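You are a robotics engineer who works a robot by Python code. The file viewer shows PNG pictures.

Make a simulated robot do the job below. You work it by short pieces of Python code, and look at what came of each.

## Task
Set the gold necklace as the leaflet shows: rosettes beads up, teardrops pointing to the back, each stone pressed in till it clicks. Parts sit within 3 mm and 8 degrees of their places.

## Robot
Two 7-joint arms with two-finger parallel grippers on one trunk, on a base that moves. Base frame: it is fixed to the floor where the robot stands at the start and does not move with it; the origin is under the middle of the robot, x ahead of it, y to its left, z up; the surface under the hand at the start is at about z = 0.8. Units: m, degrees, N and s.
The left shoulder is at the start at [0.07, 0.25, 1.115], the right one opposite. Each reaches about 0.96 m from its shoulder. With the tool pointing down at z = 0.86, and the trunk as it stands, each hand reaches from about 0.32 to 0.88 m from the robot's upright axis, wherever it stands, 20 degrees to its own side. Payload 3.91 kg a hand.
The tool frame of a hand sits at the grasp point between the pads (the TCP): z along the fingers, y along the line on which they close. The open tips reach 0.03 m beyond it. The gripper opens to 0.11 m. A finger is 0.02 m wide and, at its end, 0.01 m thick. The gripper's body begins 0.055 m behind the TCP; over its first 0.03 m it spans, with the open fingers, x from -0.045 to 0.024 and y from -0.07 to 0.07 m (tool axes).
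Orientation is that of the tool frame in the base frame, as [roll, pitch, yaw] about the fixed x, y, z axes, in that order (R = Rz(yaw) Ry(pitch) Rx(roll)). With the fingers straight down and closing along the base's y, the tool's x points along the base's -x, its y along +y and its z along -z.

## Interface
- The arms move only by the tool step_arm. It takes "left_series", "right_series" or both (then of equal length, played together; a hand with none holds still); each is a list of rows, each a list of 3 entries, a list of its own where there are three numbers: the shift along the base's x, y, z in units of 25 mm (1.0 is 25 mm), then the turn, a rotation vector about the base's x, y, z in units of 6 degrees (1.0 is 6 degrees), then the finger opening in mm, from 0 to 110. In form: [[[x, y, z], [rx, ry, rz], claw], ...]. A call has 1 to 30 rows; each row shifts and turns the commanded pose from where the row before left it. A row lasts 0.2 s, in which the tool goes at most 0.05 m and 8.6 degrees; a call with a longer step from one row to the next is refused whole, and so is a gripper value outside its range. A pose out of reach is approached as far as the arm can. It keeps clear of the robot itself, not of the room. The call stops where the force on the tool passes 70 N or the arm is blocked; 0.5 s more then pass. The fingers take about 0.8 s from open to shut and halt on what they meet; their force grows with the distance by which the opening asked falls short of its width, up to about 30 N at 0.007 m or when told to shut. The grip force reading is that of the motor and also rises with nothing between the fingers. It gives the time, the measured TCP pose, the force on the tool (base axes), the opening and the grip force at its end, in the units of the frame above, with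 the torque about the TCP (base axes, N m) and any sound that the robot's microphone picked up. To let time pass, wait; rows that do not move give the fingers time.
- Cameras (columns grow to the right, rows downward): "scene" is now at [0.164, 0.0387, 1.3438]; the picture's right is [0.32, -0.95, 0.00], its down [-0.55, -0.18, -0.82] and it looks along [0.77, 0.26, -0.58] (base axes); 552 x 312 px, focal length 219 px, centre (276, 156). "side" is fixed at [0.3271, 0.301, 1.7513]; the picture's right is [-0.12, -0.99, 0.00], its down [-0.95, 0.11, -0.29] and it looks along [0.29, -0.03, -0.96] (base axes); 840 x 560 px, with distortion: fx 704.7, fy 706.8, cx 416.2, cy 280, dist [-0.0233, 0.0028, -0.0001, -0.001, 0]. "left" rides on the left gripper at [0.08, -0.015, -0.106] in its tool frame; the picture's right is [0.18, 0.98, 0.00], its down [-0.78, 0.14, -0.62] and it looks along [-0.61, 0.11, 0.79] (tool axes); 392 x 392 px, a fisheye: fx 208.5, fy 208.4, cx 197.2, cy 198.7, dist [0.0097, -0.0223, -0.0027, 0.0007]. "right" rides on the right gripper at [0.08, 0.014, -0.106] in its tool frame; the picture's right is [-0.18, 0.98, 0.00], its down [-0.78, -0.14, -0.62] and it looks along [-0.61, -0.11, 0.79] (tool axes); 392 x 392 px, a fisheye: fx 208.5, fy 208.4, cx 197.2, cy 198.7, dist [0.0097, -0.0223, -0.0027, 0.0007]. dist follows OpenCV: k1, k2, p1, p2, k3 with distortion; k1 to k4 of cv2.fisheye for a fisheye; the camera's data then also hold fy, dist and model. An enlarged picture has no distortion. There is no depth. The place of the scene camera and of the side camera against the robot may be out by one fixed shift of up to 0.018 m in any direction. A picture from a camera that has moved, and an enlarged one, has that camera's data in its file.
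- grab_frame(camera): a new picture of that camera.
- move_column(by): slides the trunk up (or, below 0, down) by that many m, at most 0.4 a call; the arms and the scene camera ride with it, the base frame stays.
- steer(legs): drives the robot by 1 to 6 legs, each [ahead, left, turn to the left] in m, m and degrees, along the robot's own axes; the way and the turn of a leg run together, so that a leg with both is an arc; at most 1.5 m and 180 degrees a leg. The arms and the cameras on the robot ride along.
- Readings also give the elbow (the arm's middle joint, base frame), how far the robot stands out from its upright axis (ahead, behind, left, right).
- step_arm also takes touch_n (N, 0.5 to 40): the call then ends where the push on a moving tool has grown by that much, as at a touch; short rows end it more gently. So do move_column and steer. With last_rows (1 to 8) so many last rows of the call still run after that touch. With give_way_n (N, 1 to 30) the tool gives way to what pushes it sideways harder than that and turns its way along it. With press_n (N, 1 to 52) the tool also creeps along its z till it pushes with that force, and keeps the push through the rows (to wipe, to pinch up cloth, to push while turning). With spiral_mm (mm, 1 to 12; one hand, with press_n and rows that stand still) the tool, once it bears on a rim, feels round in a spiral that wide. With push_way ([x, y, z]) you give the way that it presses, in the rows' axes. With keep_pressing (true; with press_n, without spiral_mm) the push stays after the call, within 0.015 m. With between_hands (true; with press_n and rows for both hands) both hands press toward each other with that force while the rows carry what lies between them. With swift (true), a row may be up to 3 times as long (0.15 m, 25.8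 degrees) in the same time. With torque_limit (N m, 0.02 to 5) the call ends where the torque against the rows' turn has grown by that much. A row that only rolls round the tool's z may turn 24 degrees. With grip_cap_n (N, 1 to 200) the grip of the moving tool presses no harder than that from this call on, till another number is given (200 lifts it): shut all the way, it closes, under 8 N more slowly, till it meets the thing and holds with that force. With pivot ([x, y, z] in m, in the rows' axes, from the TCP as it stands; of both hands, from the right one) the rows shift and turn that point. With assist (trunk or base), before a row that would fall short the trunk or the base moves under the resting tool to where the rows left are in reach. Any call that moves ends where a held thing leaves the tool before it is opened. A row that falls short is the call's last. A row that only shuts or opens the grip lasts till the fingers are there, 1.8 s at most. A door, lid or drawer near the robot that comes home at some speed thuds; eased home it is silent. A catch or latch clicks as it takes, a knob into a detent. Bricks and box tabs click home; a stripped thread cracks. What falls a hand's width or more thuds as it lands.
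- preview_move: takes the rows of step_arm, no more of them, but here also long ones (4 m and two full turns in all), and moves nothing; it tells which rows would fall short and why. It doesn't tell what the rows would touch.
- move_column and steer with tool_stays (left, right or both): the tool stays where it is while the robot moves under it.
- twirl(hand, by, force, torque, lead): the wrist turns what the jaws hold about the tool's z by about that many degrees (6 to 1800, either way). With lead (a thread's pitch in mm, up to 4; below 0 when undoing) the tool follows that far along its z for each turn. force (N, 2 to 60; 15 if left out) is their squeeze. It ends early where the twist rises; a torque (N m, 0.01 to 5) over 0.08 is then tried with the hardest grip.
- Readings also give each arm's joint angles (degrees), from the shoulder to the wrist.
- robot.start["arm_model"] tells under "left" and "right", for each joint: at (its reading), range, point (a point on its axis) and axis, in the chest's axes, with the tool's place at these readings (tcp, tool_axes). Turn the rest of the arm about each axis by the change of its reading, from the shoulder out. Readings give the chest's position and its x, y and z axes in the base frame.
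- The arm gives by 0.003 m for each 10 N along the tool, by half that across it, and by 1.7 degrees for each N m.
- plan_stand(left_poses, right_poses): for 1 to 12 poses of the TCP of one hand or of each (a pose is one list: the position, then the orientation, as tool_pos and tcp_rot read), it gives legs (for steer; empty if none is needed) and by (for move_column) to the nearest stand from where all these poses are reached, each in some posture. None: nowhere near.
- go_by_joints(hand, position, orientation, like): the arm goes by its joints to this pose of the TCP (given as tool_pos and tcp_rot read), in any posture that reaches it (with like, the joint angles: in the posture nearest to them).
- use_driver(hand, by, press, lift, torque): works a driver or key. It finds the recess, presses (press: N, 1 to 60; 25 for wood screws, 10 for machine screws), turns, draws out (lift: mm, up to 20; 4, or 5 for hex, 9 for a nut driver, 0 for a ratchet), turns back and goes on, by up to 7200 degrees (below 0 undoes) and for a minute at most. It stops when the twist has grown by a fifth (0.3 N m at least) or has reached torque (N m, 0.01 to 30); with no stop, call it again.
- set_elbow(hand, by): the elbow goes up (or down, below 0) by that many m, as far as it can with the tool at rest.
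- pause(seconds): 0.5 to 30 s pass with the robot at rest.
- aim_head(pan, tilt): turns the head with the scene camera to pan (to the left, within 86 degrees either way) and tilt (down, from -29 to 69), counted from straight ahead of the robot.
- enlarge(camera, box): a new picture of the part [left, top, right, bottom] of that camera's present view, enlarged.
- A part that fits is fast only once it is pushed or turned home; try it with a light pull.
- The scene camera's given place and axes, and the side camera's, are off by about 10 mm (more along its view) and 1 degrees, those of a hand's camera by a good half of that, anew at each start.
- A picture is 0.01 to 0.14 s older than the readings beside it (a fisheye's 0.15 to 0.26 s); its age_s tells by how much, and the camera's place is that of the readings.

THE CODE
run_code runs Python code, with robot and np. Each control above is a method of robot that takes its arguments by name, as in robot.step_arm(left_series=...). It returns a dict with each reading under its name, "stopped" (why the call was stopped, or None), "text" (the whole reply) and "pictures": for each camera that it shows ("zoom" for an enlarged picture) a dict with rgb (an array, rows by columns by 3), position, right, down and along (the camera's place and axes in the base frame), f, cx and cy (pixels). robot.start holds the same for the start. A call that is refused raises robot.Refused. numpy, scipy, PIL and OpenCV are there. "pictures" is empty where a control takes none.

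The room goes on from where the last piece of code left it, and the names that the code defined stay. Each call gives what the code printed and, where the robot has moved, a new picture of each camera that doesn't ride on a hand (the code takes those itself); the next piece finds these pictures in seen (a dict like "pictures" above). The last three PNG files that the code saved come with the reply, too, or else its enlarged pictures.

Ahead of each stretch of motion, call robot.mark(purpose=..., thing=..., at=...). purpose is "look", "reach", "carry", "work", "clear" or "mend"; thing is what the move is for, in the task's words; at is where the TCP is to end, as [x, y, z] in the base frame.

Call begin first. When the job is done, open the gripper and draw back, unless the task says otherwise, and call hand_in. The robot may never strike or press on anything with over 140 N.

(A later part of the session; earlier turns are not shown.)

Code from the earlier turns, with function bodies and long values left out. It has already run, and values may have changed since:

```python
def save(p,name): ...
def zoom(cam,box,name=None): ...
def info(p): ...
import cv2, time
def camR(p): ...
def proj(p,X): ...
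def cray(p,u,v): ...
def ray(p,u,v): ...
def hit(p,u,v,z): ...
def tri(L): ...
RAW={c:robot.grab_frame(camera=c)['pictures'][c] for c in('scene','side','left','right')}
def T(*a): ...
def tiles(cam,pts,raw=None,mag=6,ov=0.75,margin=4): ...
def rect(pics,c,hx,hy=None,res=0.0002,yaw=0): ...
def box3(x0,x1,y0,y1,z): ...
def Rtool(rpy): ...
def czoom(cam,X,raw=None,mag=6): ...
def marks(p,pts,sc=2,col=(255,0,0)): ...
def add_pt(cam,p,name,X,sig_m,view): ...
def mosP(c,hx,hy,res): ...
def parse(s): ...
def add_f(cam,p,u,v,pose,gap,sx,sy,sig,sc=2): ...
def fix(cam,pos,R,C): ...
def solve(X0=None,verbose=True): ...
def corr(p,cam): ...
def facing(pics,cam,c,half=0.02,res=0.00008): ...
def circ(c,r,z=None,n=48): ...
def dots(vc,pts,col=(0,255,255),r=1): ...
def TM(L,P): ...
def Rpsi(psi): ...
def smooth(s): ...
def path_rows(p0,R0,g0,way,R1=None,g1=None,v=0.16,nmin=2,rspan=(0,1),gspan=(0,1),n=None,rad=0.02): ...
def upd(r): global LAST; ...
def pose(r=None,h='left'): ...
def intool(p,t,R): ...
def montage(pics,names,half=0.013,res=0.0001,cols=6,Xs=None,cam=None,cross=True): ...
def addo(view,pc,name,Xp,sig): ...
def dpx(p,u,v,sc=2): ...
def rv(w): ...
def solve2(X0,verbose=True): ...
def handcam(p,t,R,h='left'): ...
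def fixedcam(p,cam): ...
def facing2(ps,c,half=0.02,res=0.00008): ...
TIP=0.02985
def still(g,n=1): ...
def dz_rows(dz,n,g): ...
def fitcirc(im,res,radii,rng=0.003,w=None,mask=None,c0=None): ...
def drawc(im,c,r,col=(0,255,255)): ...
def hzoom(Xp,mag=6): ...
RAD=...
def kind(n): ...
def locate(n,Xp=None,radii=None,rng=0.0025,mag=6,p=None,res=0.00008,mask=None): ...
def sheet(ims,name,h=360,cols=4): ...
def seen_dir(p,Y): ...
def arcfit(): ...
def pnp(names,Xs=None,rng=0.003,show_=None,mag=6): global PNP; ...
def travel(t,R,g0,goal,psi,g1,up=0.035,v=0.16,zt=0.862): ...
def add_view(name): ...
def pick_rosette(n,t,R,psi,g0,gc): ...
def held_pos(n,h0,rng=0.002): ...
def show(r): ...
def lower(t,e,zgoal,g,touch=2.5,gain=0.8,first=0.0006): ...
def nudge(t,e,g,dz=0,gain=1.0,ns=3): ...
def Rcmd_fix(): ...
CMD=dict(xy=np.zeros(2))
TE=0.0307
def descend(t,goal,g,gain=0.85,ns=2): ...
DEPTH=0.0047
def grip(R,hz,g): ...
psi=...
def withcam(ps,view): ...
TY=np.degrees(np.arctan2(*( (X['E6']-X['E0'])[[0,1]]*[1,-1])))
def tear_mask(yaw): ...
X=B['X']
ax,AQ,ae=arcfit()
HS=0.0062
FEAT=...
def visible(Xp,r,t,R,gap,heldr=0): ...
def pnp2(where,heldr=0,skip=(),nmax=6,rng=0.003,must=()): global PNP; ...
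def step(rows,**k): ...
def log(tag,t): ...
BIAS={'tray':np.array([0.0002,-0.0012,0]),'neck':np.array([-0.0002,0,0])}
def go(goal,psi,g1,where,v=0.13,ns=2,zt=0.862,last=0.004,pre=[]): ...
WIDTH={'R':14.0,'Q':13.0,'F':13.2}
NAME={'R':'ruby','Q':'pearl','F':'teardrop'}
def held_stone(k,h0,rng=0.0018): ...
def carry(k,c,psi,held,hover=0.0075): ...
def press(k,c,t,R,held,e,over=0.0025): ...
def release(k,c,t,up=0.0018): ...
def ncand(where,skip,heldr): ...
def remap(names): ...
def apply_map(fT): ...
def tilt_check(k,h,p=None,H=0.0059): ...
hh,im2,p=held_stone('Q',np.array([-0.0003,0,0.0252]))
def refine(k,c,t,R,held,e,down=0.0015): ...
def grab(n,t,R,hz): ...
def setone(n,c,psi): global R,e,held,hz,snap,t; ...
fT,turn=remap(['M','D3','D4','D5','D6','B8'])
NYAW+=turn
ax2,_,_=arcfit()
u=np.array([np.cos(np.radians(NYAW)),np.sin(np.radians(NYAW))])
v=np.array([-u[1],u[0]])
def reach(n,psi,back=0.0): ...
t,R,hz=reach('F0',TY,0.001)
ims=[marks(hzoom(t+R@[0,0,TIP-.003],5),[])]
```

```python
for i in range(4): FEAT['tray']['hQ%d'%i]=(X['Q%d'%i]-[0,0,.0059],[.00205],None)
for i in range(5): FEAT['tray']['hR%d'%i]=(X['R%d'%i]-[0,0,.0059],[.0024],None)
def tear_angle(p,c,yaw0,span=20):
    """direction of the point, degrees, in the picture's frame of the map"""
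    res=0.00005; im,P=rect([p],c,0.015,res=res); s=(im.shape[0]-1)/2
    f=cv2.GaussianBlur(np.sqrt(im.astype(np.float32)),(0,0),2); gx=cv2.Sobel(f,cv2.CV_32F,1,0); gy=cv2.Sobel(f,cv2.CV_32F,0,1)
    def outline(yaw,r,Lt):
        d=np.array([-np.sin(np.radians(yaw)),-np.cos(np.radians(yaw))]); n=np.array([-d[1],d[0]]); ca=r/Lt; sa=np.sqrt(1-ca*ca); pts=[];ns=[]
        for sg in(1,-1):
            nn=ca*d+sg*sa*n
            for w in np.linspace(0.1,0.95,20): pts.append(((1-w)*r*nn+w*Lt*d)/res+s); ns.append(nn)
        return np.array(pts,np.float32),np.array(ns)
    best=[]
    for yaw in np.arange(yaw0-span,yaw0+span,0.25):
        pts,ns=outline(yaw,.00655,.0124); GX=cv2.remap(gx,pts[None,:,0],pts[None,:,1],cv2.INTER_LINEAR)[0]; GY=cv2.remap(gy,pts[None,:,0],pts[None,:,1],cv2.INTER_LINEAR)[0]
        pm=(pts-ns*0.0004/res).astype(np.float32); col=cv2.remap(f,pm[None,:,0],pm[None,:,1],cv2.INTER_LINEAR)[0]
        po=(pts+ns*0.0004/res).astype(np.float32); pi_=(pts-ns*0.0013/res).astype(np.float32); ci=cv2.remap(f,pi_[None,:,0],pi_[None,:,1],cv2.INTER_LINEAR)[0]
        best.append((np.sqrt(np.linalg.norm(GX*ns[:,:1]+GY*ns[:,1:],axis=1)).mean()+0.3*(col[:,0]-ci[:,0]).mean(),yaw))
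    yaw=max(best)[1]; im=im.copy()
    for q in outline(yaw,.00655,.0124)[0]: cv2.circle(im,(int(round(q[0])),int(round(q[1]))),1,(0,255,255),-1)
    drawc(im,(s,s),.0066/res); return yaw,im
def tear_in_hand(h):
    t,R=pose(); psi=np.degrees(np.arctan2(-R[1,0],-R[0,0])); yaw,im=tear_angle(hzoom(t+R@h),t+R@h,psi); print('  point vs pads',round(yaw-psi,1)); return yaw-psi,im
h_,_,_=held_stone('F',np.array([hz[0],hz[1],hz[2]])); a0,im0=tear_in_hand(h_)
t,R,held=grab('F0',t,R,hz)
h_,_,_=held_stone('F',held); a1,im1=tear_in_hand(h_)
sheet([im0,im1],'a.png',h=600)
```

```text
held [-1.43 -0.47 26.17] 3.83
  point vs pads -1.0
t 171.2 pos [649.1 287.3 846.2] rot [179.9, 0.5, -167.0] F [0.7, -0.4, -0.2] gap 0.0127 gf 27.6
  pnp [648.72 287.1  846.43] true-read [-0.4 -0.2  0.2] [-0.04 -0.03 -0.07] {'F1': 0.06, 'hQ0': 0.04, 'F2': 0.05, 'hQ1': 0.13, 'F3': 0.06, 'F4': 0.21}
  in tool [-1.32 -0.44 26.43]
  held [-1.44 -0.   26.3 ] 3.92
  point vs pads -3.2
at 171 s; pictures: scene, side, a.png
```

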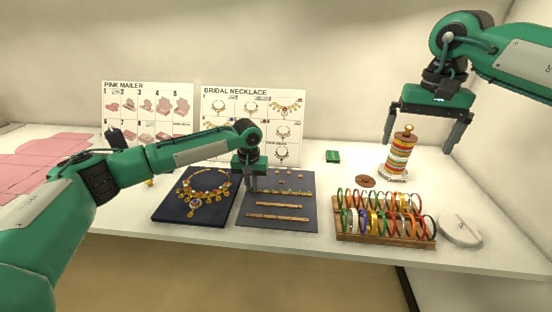

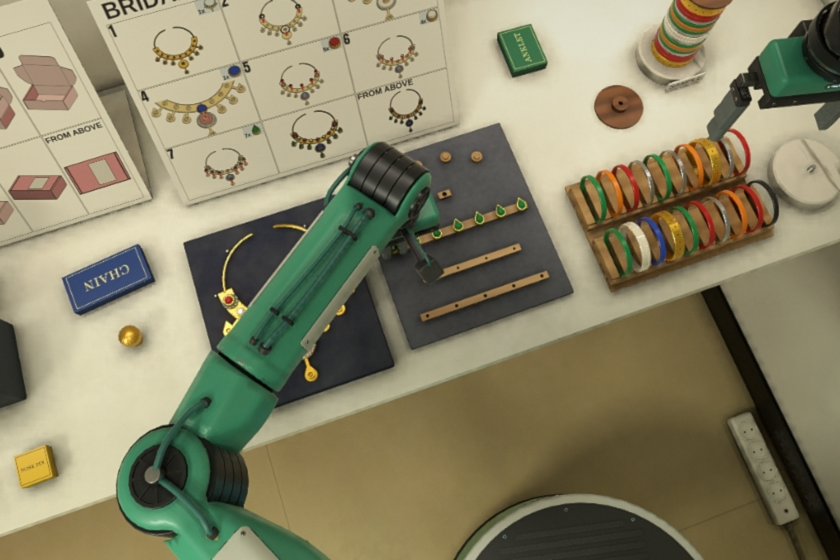

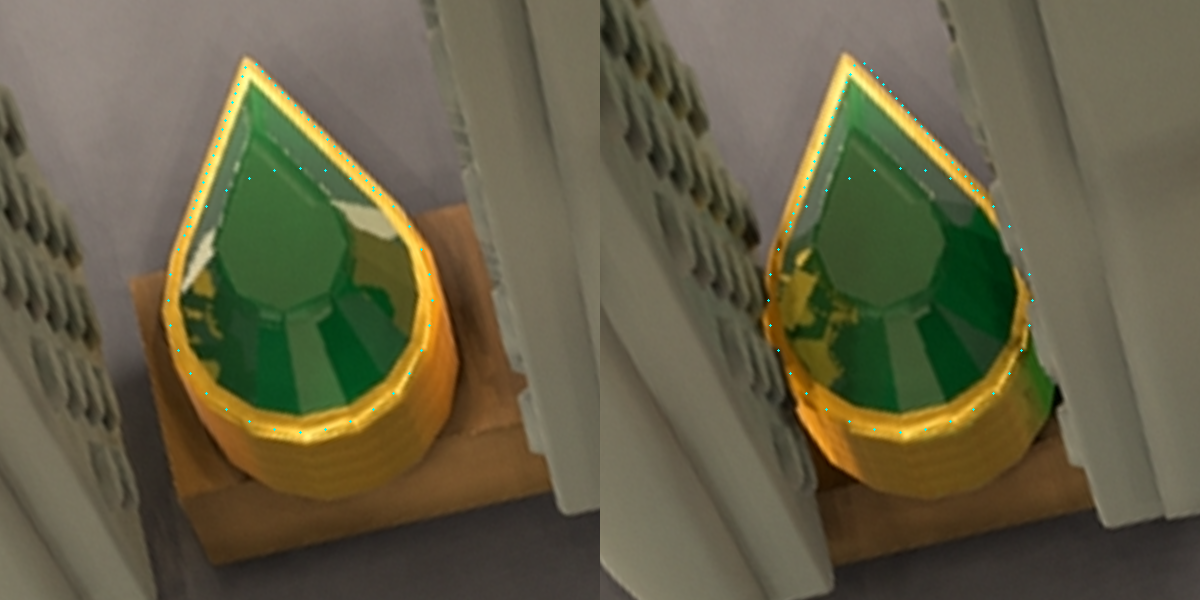

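```python
def tear_angle(p,c,yaw0,span=20):
    res=0.00005; im,P=rect([p],c,0.015,res=res); s=(im.shape[0]-1)/2
    f=cv2.GaussianBlur(np.sqrt(im.astype(np.float32)),(0,0),1.5); gx=cv2.Sobel(f,cv2.CV_32F,1,0); gy=cv2.Sobel(f,cv2.CV_32F,0,1); w=np.linspace(0.25,0.97,20)[:,None]
    def outline(yaw,r,Lt):
        d=np.array([-np.sin(np.radians(yaw)),-np.cos(np.radians(yaw))]); n=np.array([-d[1],d[0]]); ca=r/Lt; sa=np.sqrt(1-ca*ca)
        n1,n2=ca*d+sa*n,ca*d-sa*n
        return (np.vstack([(1-w)*r*n1+w*Lt*d,(1-w)*r*n2+w*Lt*d])/res+s).astype(np.float32),np.vstack([np.tile(n1,(20,1)),np.tile(n2,(20,1))])
    def grad(pts,ns):
        GX=cv2.remap(gx,pts[None,:,0],pts[None,:,1],cv2.INTER_LINEAR)[0]; GY=cv2.remap(gy,pts[None,:,0],pts[None,:,1],cv2.INTER_LINEAR)[0]; return GX*ns[:,:1]+GY*ns[:,1:]
    best=[]
    for yaw in np.arange(yaw0-span,yaw0+span,0.25):
        for Lt in(.0122,.0124,.0126,.0128):
            for r in(.0064,.0066):
                pts,ns=outline(yaw,r,Lt); go_=np.sqrt(np.linalg.norm(grad(pts,ns),axis=1)).mean()
                gi=np.sqrt(np.maximum(grad((pts-ns*0.00075/res).astype(np.float32),ns)[:,0],0)).mean()
                best.append((go_+gi,yaw,r,Lt))
    _,yaw,r,Lt=max(best); im=im.copy()
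    for q in outline(yaw,r,Lt)[0]: cv2.circle(im,(int(round(q[0])),int(round(q[1]))),1,(0,255,255),-1)
    drawc(im,(s,s),.0066/res); return yaw,im
a1,im1=tear_in_hand(h_)
assert abs(a1)<3
psi=NYAW-a1-0.3
t,R,held,e=carry('F','D0',psi,held)
a2,im2=tear_in_hand(held); print('point vs necklace',np.degrees(np.arctan2(-R[1,0],-R[0,0]))+a2-NYAW)
sheet([im1,im2],'a.png',h=500)
```

```text
point vs pads -3.2
Traceback (most recent call last):
  File "code69", line 22, in <module>
    assert abs(a1)<3
           ^^^^^^^^^
AssertionError
at 171 s; pictures: 731_zoom.png
```

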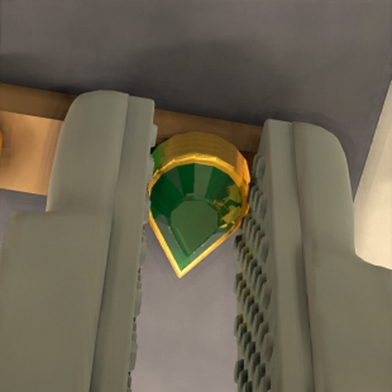

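```python
def tear_angle(p,c,yaw0,span=20):
    res=0.00005; im,P=rect([p],c,0.015,res=res); s=(im.shape[0]-1)/2
    f=cv2.GaussianBlur(np.sqrt(im.astype(np.float32)),(0,0),1.5); gx=cv2.Sobel(f,cv2.CV_32F,1,0); gy=cv2.Sobel(f,cv2.CV_32F,0,1); w=np.linspace(0.35,0.97,20)[:,None]
    def outline(yaw,r,Lt):
        d=np.array([-np.sin(np.radians(yaw)),-np.cos(np.radians(yaw))]); n=np.array([-d[1],d[0]]); ca=r/Lt; sa=np.sqrt(1-ca*ca)
        n1,n2=ca*d+sa*n,ca*d-sa*n
        return (np.vstack([(1-w)*r*n1+w*Lt*d,(1-w)*r*n2+w*Lt*d])/res+s).astype(np.float32),np.vstack([np.tile(n1,(20,1)),np.tile(n2,(20,1))])
    def grad(pts,ns):
        GX=cv2.remap(gx,pts[None,:,0],pts[None,:,1],cv2.INTER_LINEAR)[0]; GY=cv2.remap(gy,pts[None,:,0],pts[None,:,1],cv2.INTER_LINEAR)[0]; return GX*ns[:,:1]+GY*ns[:,1:]
    best=[]
    for yaw in np.arange(yaw0-span,yaw0+span,0.25):   # the inner edge: green inside, gold outside
        for Lt in np.arange(.0105,.0119,.0002):
            for r in(.0055,.0057,.0059):
                pts,ns=outline(yaw,r,Lt); g=np.sqrt(np.maximum(grad(pts,ns)[:,0],0)); best.append((min(g[:20].mean(),g[20:].mean())+0.3*g.mean(),yaw,r,Lt))
    _,yaw,r,Lt=max(best); im=im.copy()
    for q in outline(yaw,r,Lt)[0]: cv2.circle(im,(int(round(q[0])),int(round(q[1]))),1,(0,255,255),-1)
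    drawc(im,(s,s),.0066/res); return yaw,im
a1,im2=tear_in_hand(h_); sheet([im1,im2],'a.png',h=600)
```

```text
point vs pads 0.0
at 171 s; pictures: a.png
```

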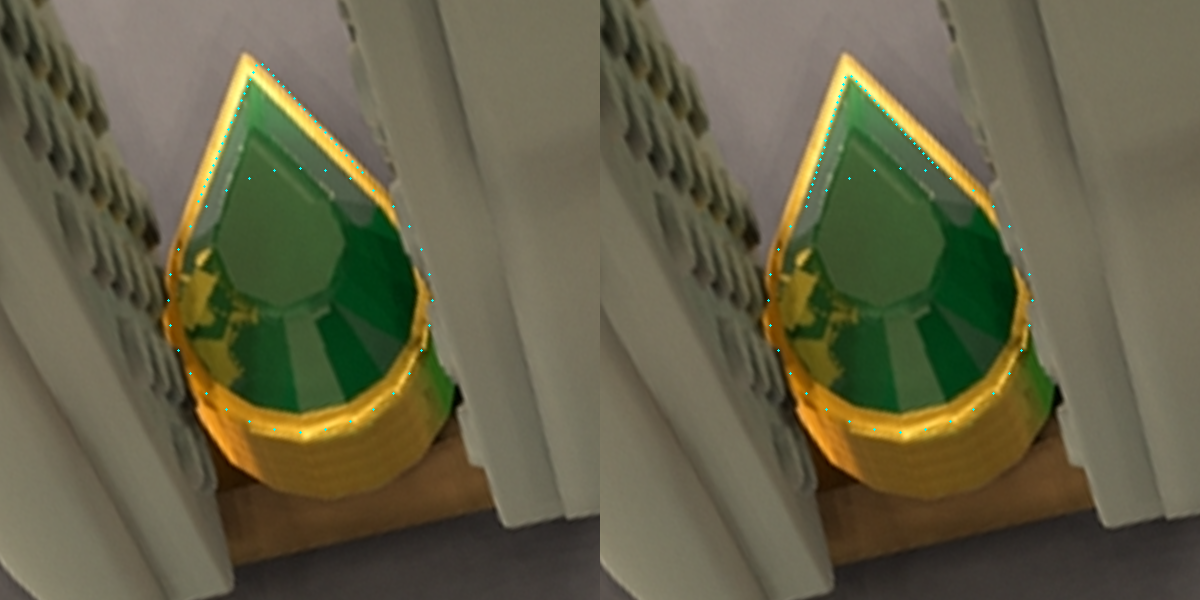

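```python
psi=NYAW-a1-0.3
t,R,held,e=carry('F','D0',psi,held)
a2,im2=tear_in_hand(held); print('point vs necklace',np.degrees(np.arctan2(-R[1,0],-R[0,0]))+a2-NYAW)
sd=fixedcam(RAW['side'],'side'); ims=[im2]
for n,c,rr in(('F0',X['F0']-[0,0,.0059],.0028),('Q0',X['Q0']-[0,0,.0059],.00205),('Q1',X['Q1']-[0,0,.0059],.00205)):
    p=fixedcam(czoom('side',c,sd),'side'); Y,s,im,p=locate(n,c,[rr],p=p,rng=0.002,res=0.00005); ims.append(im); print(n,((Y-c)*1000).round(2))
sheet(ims,'a.png',h=380)
```

```text
t 174.5 pos [558.3 517.  866.3] rot [-179.9, -0.1, -166.6] F [0.3, -0.2, 0.5] gap 0.0127 gf 27.0
  pnp [558.98 517.07 865.89] true-read [ 0.7  0.1 -0.4] [ 0.    0.02 -0.01] {'D1': 0.08, 'B2': 0.05, 'D2': 0.06, 'B3': 0.1, 'B4': 0.04, 'M': 0.1}
  true-cmd D0 [ 0.23 -1.22  0.56]
  held [-1.49e+00 -2.00e-02  2.63e+01] 4.24
  err [-0.76  0.65 -7.55]
  point vs pads -0.5
point vs necklace -0.6786989350911714
F0 [0.03 0.17 0.  ]
Q0 [0.14 0.16 0.  ]
Q1 [0.15 0.16 0.  ]
at 175 s; pictures: scene, side, b.png, c.png, a.png
```

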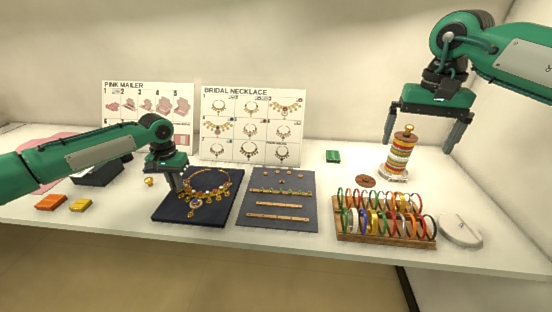

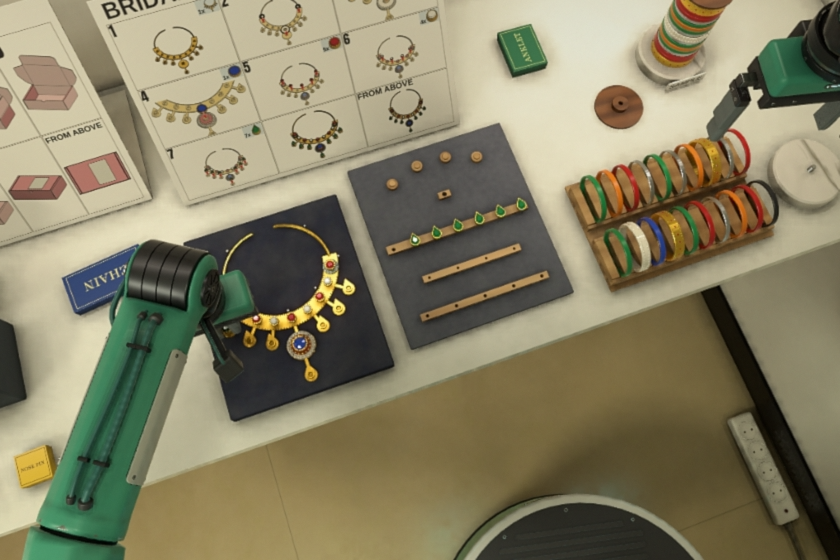

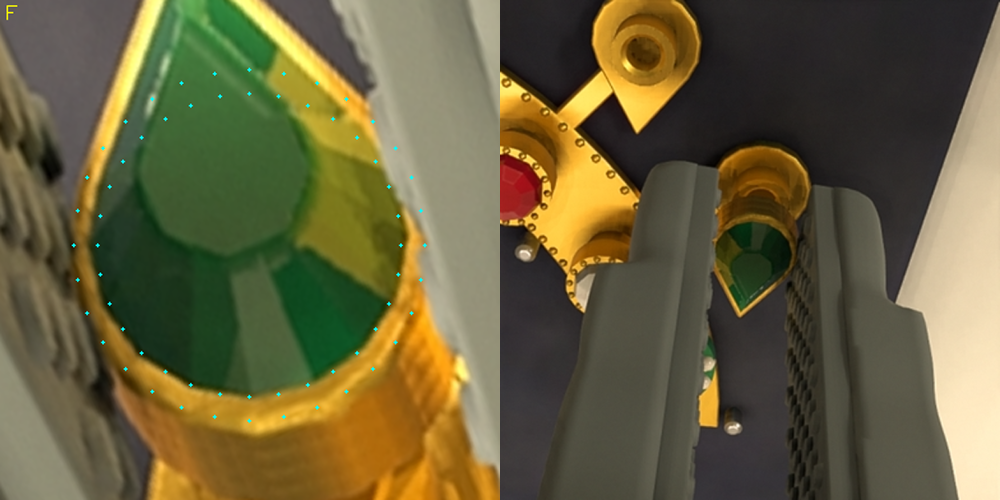

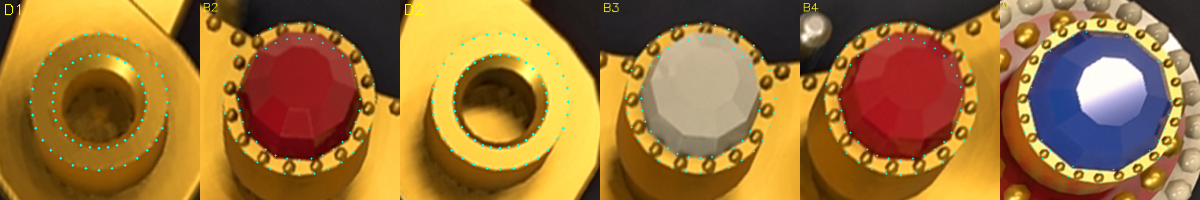

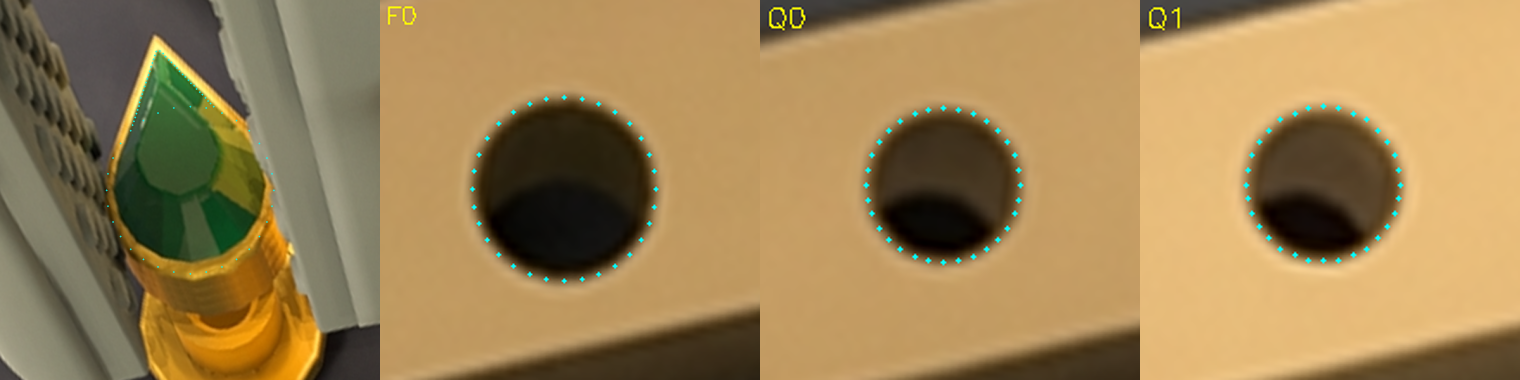

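```python
t,R,held,e,snap=press('F','D0',t,R,held,e)
a2,im2=tear_in_hand(held); print('point vs necklace',np.degrees(np.arctan2(-R[1,0],-R[0,0]))+a2-NYAW)
```

```text
t 176.2 pos [558.4 516.3 857.3] rot [180.0, 0.0, -166.6] F [0.4, 0.9, 4.6] gap 0.0127 gf 27.1
   >> ['heard: snap']
  pnp [558.6  517.89 857.29] true-read [ 0.2  1.6 -0. ] [ 0.    0.02 -0.27] {'D1': 0.1, 'B2': 0.07, 'D2': 0.06, 'B3': 0.08, 'B4': 0.05, 'M': 0.11}
  true-cmd D0 pressed [ 0.49 -0.96  2.01]
  held [-1.47 -0.04 26.3 ] 4.27
  err [-0.4  -0.19  1.04] SNAP
  point vs pads -0.2
point vs necklace -0.6963193368155309
at 176 s; pictures: scene, side, b.png
```

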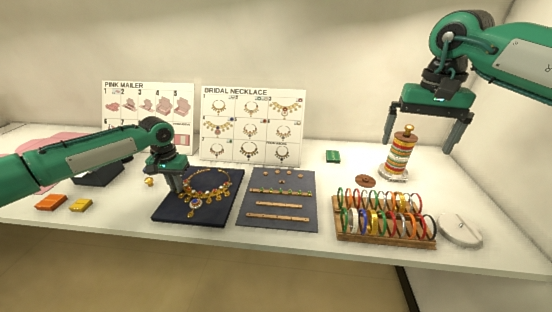

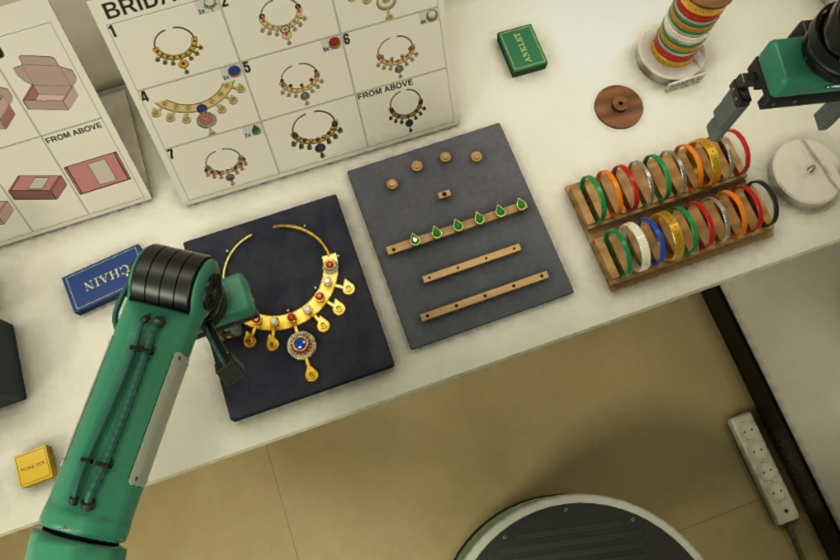

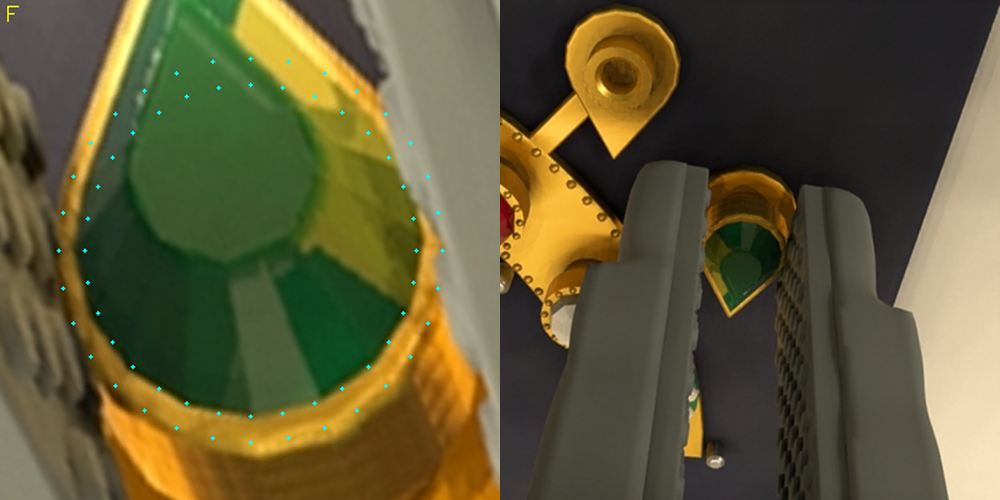

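```python
def release(k,c,t,up=0.0016):
    FEAT['neck'][c]=(X[c]+[0,0,0.0056],RAD[k],None if k!='F' else tear_mask(NYAW))
    robot.mark(purpose='clear',thing=NAME[k],at=t.tolist())
    return step(dz_rows(up,1,CMD['g'])+still(WIDTH[k]+4,1))
def settear(n,c):
    global t,R,hz,held,e,snap
    print('==',n,c)
    t,R,hz=reach(n,TY,0.001); assert abs(hz[0])<0.0035 and abs(hz[1])<0.0025 and np.median(PNP['err'])<0.0003,'reach'
    hz2=hz.copy(); hz2[0]=0 if -0.003<hz[0]<0.0003 else hz[0]+0.001
    t,R,held=grab(n,t,R,hz2); FEAT['tray']['h'+n]=(X[n]-[0,0,.0059],[.00275],None)
    h_,_,_=held_stone('F',held); a,im1=tear_in_hand(h_); assert abs(a)<6,'turned'
    h0=held.copy(); t,R,held,e=carry('F',c,NYAW-a,held)
    a,im2=tear_in_hand(held); off=np.degrees(np.arctan2(-R[1,0],-R[0,0]))+a-NYAW; print('  point vs necklace',round(off,1))
    assert np.linalg.norm(held-h0)<0.0011 and np.median(PNP['err'])<0.0003 and abs(off)<3,'held'
    assert np.linalg.norm(e[:2])<0.003,'far off'
    if np.linalg.norm(e[:2])>0.0013: t,R,e=refine('F',c,t,R,held,0.75*e)
    assert np.linalg.norm(e[:2])<0.0013,'still off'
    t,R,held,e,snap=press('F',c,t,R,held,e)
    a,im2=tear_in_hand(held); print('  point vs necklace',round(np.degrees(np.arctan2(-R[1,0],-R[0,0]))+a-NYAW,1))
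    assert snap,'no snap'
FEAT['tray']['hF0']=(X['F0']-[0,0,.0059],[.00275],None)
release('F','D0',t)
settear('F1','D1')
```

```text
t 176.9 pos [557.9 518.  857.8] rot [-179.9, -0.1, -166.7] F [-0.8, 0.2, -0.5] gap 0.0175 gf 0.0
== F1 D1
t 180.4 pos [655.7 254.7 845.9] rot [179.8, 0.2, -167.0] F [0.4, -0.7, 0.1] gap 0.0198 gf 0.1
  pnp [656.06 254.8  847.13] true-read [0.4 0.1 1.2] [-0.   -0.   -0.07] {'F1': 0.03, 'hQ0': 0.04, 'hF0': 0.01, 'hQ1': 0.04, 'F3': 0.03, 'hQ2': 0.02}
  true-cmd F1 [-1.29 -2.28  2.42]
  in tool [-1.43  0.56 27.12]
t 181.3 pos [656.5 255.4 844.7] rot [179.9, 0.1, -166.9] F [0.0, 0.0, 1.0] gap 0.0124 gf 26.3
  pnp [656.24 255.26 845.42] true-read [-0.3 -0.1  0.7] [ 0.01 -0.02 -0.16] {'hQ0': 0.01, 'F2': 0.08, 'hF0': 0.01, 'hQ1': 0.07, 'F3': 0.07, 'hQ2': 0.07}
  in tool [-1.2   0.2  25.41]
  held [-1.49 -0.03 25.41] 3.8
  point vs pads 0.2
t 185.1 pos [542.3 490.8 865.2] rot [-179.8, 0.2, -166.6] F [-0.7, 0.0, -0.4] gap 0.0124 gf 26.6
  pnp [542.21 492.08 865.44] true-read [-0.1  1.3  0.2] [ 0.    0.02 -0.29] {'D2': 0.07, 'B3': 0.07, 'M': 0.17, 'B4': 0.04, 'D3': 0.03, 'B5': 0.07}
  true-cmd D1 [-0.06 -0.52  1.03]
  held [-1.5   0.04 25.41] 4.54
  err [-0.35 -0.5  -8.  ]
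  point vs pads -0.2
  point vs necklace -0.7
t 186.8 pos [541.2 490.5 856.7] rot [-179.9, 0.2, -166.6] F [-0.9, -0.9, 3.2] gap 0.0124 gf 27.0
   >> ['heard: snap']
  pnp [542.25 491.74 856.39] true-read [ 1.1  1.2 -0.3] [ 0.01  0.02 -0.29] {'D2': 0.07, 'B3': 0.06, 'M': 0.15, 'B4': 0.02, 'D3': 0.05, 'B5': 0.05}
  true-cmd D1 pressed [ 0.27 -0.44  2.47]
  held [-1.51  0.03 25.41] 4.51
  err [-0.39 -0.19  1.06] SNAP
  point vs pads 0.0
  point vs necklace -0.5
at 187 s; pictures: scene, side, c.png, b.png
```

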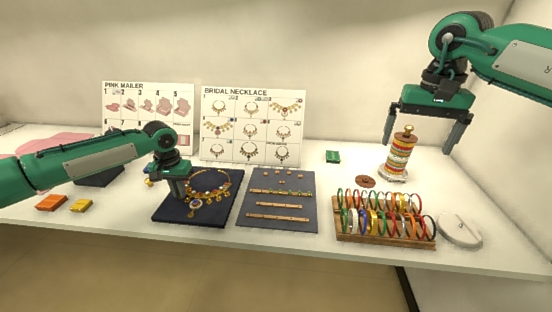

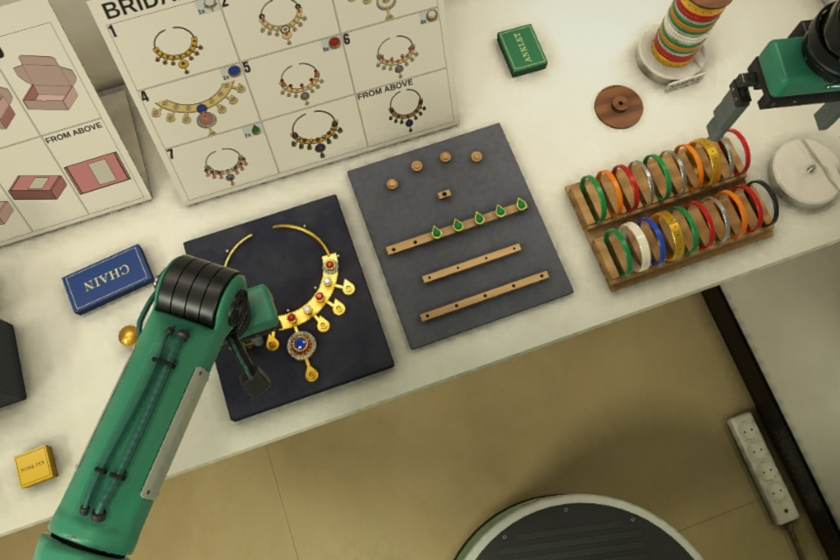

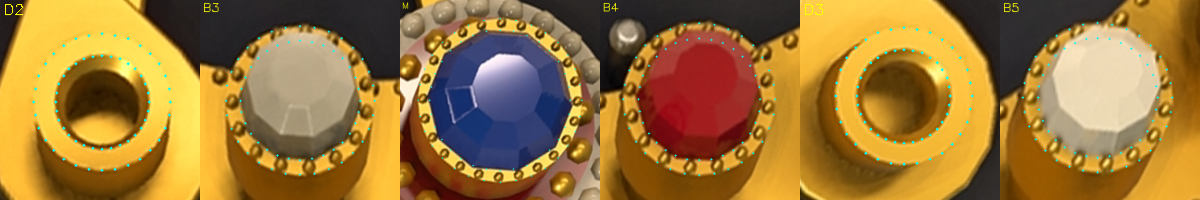

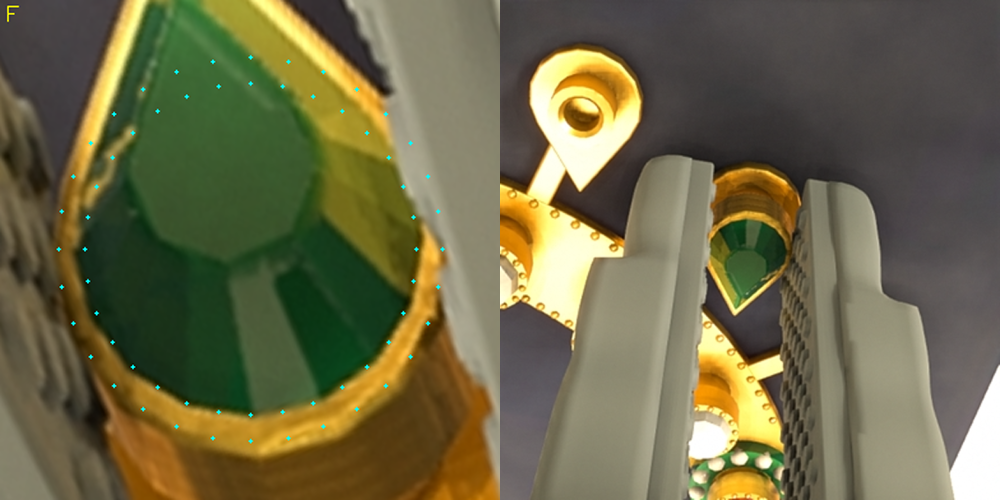

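```python
_press=press
def press(k,c,t,R,held,e,over=0.0025):
    return _press(k,c,t,R,held,e+(np.array([0.0003,0.00015,0]) if k=='F' else 0),over)
release('F','D1',t)
DEPTH=0.0042
settear('F2','D2')
```

```text
t 187.8 pos [541.5 490.8 856.9] rot [-179.8, 0.1, -166.6] F [-0.2, 0.2, 1.2] gap 0.0176 gf 0.0
== F2 D2
t 191.5 pos [663.8 224.9 845.7] rot [-180.0, 0.3, -167.6] F [-0.2, -0.4, -0.7] gap 0.0195 gf 0.1
  pnp [663.48 223.88 846.55] true-read [-0.3 -1.   0.9] [-0.01 -0.01  0.04] {'F2': 0.16, 'hQ1': 0.03, 'hF1': 0.05, 'hQ0': 0.03, 'hQ2': 0.04, 'hF0': 0.11}
  true-cmd F2 [-1.1  -2.39  2.01]
  in tool [-0.9   0.42 26.54]
t 192.4 pos [663.6 225.4 845.4] rot [179.9, 0.2, -167.6] F [-0.4, 0.5, 0.1] gap 0.0127 gf 28.2
  pnp [663.55 224.33 846.92] true-read [-0.1 -1.1  1.5] [-0.03 -0.    0.05] {'hQ1': 0.03, 'hF1': 0.03, 'F3': 0.09, 'hQ0': 0.01, 'hQ2': 0.01, 'hF0': 0.08}
  in tool [-0.79 -0.04 26.91]
  held [-1.280e+00  1.000e-02  2.673e+01] 3.84
  point vs pads 0.2
t 195.8 pos [533.9 461.1 867.3] rot [179.8, 0.3, -166.5] F [0.4, 0.3, -1.0] gap 0.0127 gf 27.9
  pnp [535.11 462.14 866.53] true-read [ 1.2  1.  -0.8] [ 0.    0.02 -0.39] {'M': 0.1, 'D3': 0.04, 'B4': 0.05, 'D4': 0.1, 'B5': 0.09, 'B6': 0.04}
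  true-cmd D2 [ 0.34 -0.58  1.1 ]
  held [-1.22 -0.04 26.73] 3.96
  err [-0.92 -0.3  -7.77]
  point vs pads 0.2
  point vs necklace -0.2
t 197.5 pos [533.5 460.9 857.5] rot [180.0, 0.4, -166.6] F [-0.9, -0.3, 4.1] gap 0.0127 gf 27.9
   >> ['heard: snap']
  pnp [534.58 461.98 857.69] true-read [1.1 1.1 0.2] [ 0.    0.02 -0.27] {'M': 0.15, 'D3': 0.07, 'B4': 0.03, 'D4': 0.09, 'B5': 0.02, 'B6': 0.05}
  true-cmd D2 pressed [ 0.33 -0.61  2.53]
  held [-1.230e+00 -1.000e-02  2.673e+01] 4.35
  err [-0.45 -0.09  1.06] SNAP
  point vs pads 0.2
  point vs necklace -0.2
at 198 s; pictures: scene, side, c.png, b.png
```

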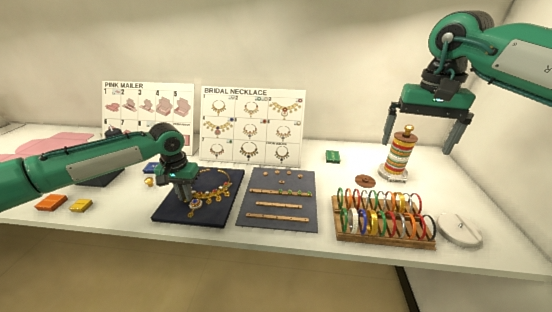

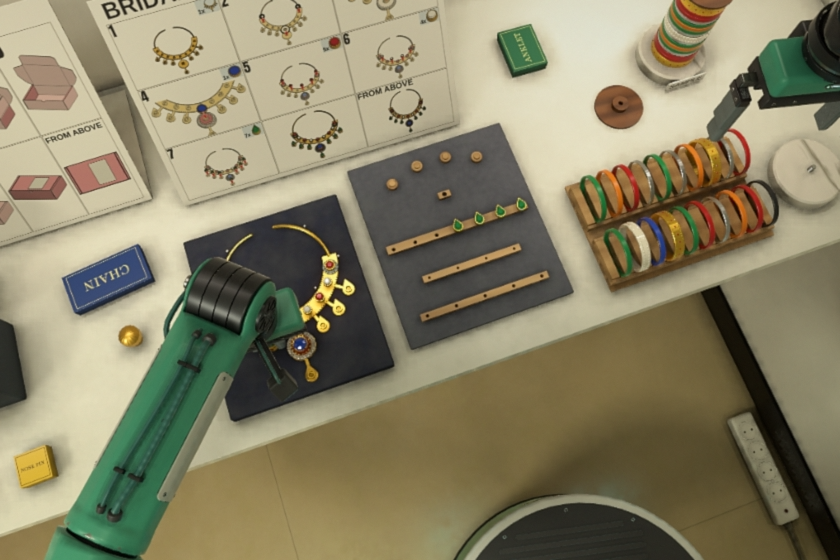

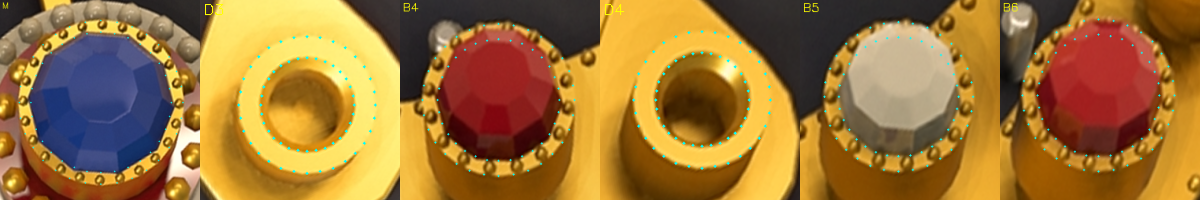

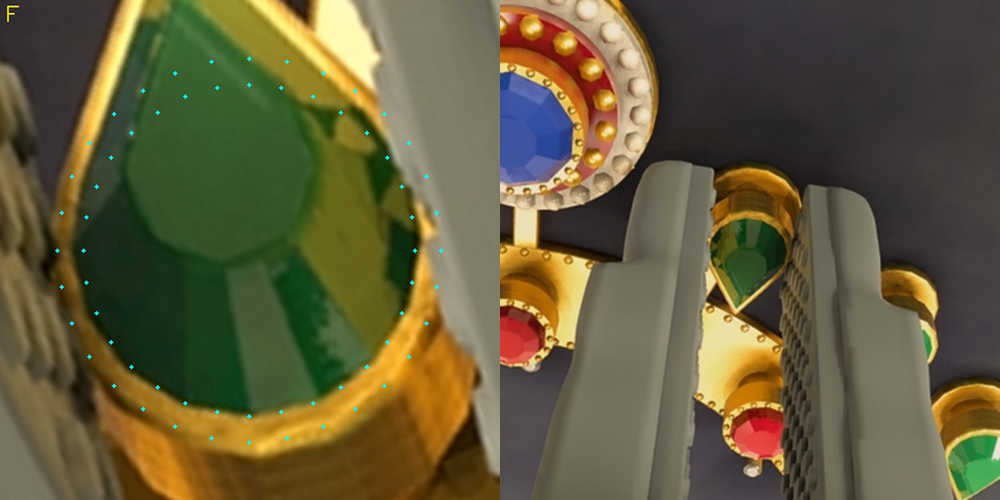

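```python
release('F','D2',t)
DEPTH=0.0045
settear('F3','D3')
```

```text
t 198.5 pos [533.7 461.2 857.4] rot [180.0, 0.3, -166.6] F [0.0, -1.3, -0.1] gap 0.0177 gf 0.0
== F3 D3
t 202.2 pos [671.5 192.9 844.9] rot [179.9, 0.3, -167.0] F [0.8, 0.3, 0.1] gap 0.0196 gf 0.1
  pnp [670.49 192.76 846.04] true-read [-1.  -0.1  1.1] [-0.01 -0.   -0.09] {'F3': 0.04, 'hF2': 0.01, 'hQ2': 0.08, 'hQ1': 0.02, 'F5': 0.04, 'hF1': 0.03}
  true-cmd F3 [-1.08 -2.54  1.8 ]
  in tool [-0.91  0.27 26.01]
t 202.8 pos [671.5 192.8 844.9] rot [179.9, 0.2, -167.0] F [0.8, -0.8, -0.2] gap 0.0126 gf 28.3
  pnp [670.5  192.67 846.  ] true-read [-1.  -0.1  1.1] [ 0.   -0.   -0.07] {'F4': 0.02, 'hF2': 0.02, 'hQ2': 0.08, 'hQ1': 0.03, 'F5': 0.03, 'hF1': 0.03}
  in tool [-0.96  0.35 25.96]
  held [-1.07 -0.05 25.96] 3.68
  point vs pads -0.5
t 206.5 pos [486.9 413.5 864.7] rot [179.8, 0.1, -166.1] F [-0.1, 0.0, -0.4] gap 0.0126 gf 27.8
  pnp [486.77 413.67 864.53] true-read [-0.1  0.2 -0.2] [0.   0.   0.02] {'D5': 0.0}
  true-cmd D3 [-0.3  -0.84 -0.04]
  held [-1.170e+00 -1.000e-02  2.596e+01] 4.58
  err [ 0.26  0.08 -6.47]
  point vs pads -0.8
  point vs necklace -0.4
t 208.2 pos [487.1 412.  856.5] rot [179.9, 0.2, -166.1] F [0.2, 0.7, 0.2] gap 0.0126 gf 27.6
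   >> ['heard: snap']
numpy/_core/fromnumeric.py:3860: RuntimeWarning: Mean of empty slice.
  return _methods._mean(a, axis=axis, dtype=dtype,
numpy/_core/_methods.py:144: RuntimeWarning: invalid value encountered in scalar divide
  ret = ret.dtype.type(ret / rcount)
Traceback (most recent call last):
  File "code73", line 19, in settear
    t,R,held,e,snap=press('F',c,t,R,held,e)
                    ~~~~~^^^^^^^^^^^^^^^^^^
  File "code74", line 4, in press
    return _press(k,c,t,R,held,e+(np.array([0.0003,0.00015,0]) if k=='F' else 0),over)
  File "code54", line 7, in press
    t,R=pnp2('neck',heldr=0.008,skip=(c,)); log(c+' pressed',t)
        ~~~~^^^^^^^^^^^^^^^^^^^^^^^^^^^^^^
  File "code52", line 46, in pnp2
    s=least_squares(res,np.r_[-off,0,0,0],loss='soft_l1',x_scale=0.001); tt,RR,_,_=mod(s.x); e=res(s.x,True)
ValueError: Initial guess is outside of provided bounds
at 208 s; pictures: scene, side, b.png, c.png
```

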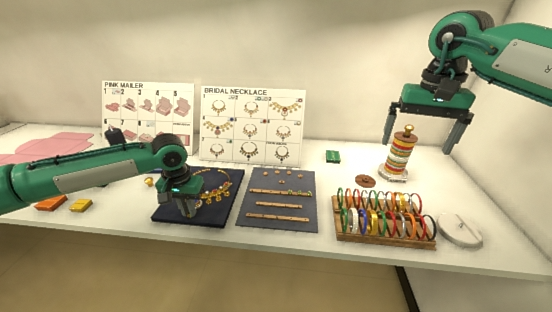

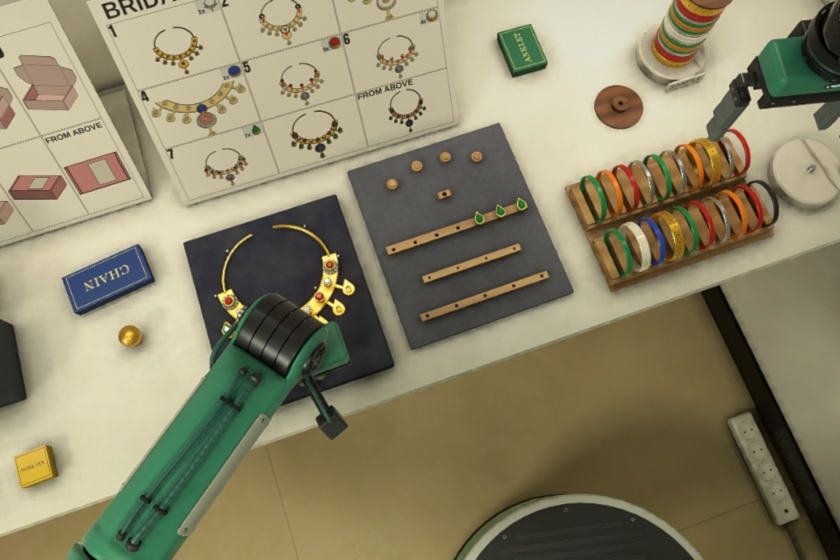

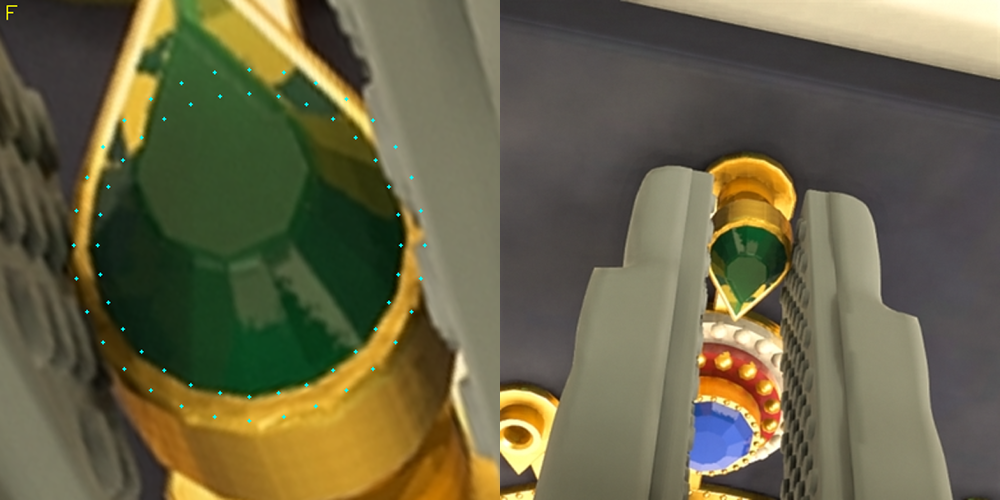

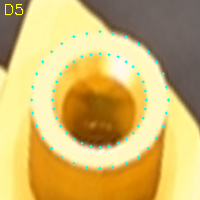

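```python
FEAT['neck']['M']=(FEAT['neck']['M'][0],FEAT['neck']['M'][1],None)
t,R=pnp2('neck',heldr=0.008,skip=('D3',),must=('M','D4','D5')); log('D3 pressed',t)
h,im,p=held_stone('F',held,0.001); print('err',((X['D3']+[0,0,HS]-(t+R@h))*1000).round(2))
a,im2=tear_in_hand(h)
sc=fixedcam(robot.grab_frame(camera='scene')['pictures']['scene'],'scene')
p2=fixedcam(czoom('scene',X['D3'],sc),'scene')
sheet([marks(hzoom(t+R@h,6),[]),facing2([p2],X['D3']+[0,0,.003],0.02,0.00007)['rgb']],'b.png',h=600); sheet(PNP['ims'],'c.png',h=200)
```

```text
pnp [487.33 413.94 857.71] true-read [0.2 1.9 1.2] [ 0.    0.   -0.24] {'M': 0.04, 'D4': 0.05, 'D5': 0.01}
  true-cmd D3 pressed [-0.21 -0.76  2.1 ]
  held [-1.08 -0.07 25.96] 4.71
err [-0.28 -0.09  0.35]
  point vs pads -0.2
at 208 s; pictures: b.png, c.png
```

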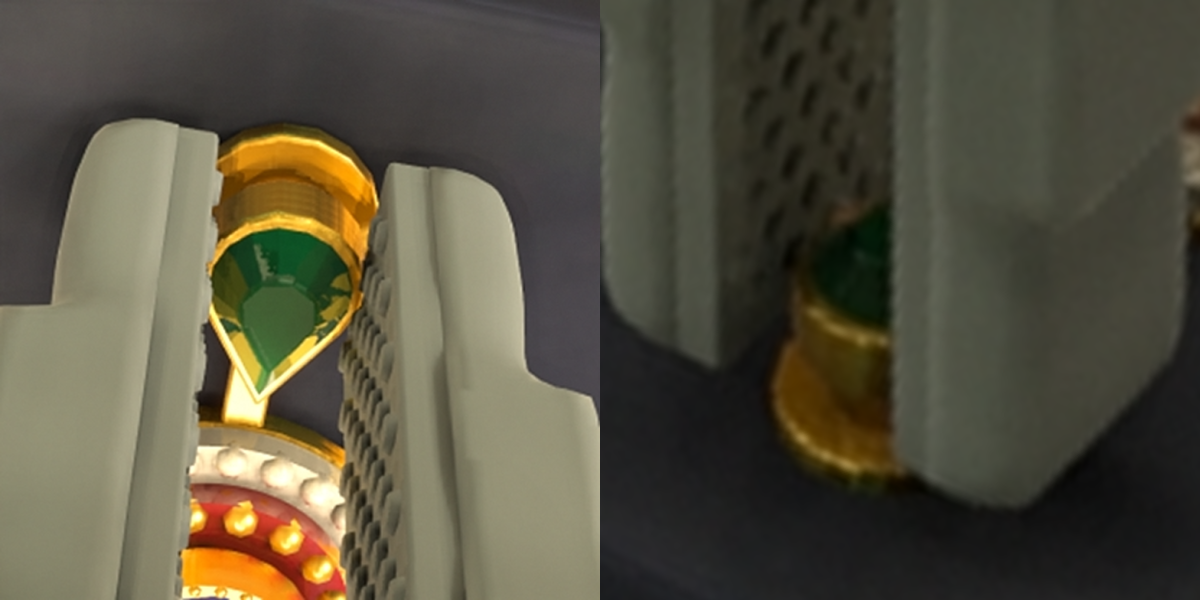

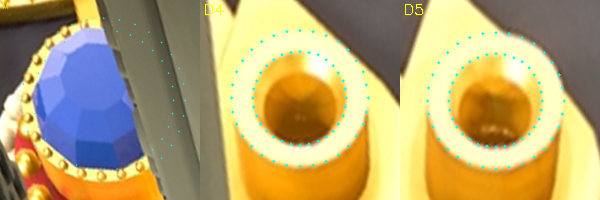

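```python
r=step(dz_rows(-0.0015,1,CMD['g'])+still(CMD['g'],3))
t,R=pnp2('neck',heldr=0.008,skip=('D3',),must=('M','D4','D5')); log('D3 pressed',t)
h,im,p=held_stone('F',held,0.001); print('err',((X['D3']+[0,0,HS]-(t+R@h))*1000).round(2))
sheet([marks(hzoom(t+R@h,6),[])],'b.png',h=600)
```

```text
t 209.1 pos [487.1 411.9 856.5] rot [179.8, 0.2, -166.1] F [-0.7, 1.4, 2.8] gap 0.0126 gf 28.2
  pnp [487.43 413.84 857.51] true-read [0.3 1.9 1. ] [ 0.01  0.   -0.23] {'M': 0.05, 'D4': 0.05, 'D5': 0.02}
  true-cmd D3 pressed [-0.1  -0.86  3.4 ]
  held [-1.09 -0.08 25.96] 4.71
err [-0.4  -0.02  0.56]
at 209 s; pictures: scene, side, b.png
```

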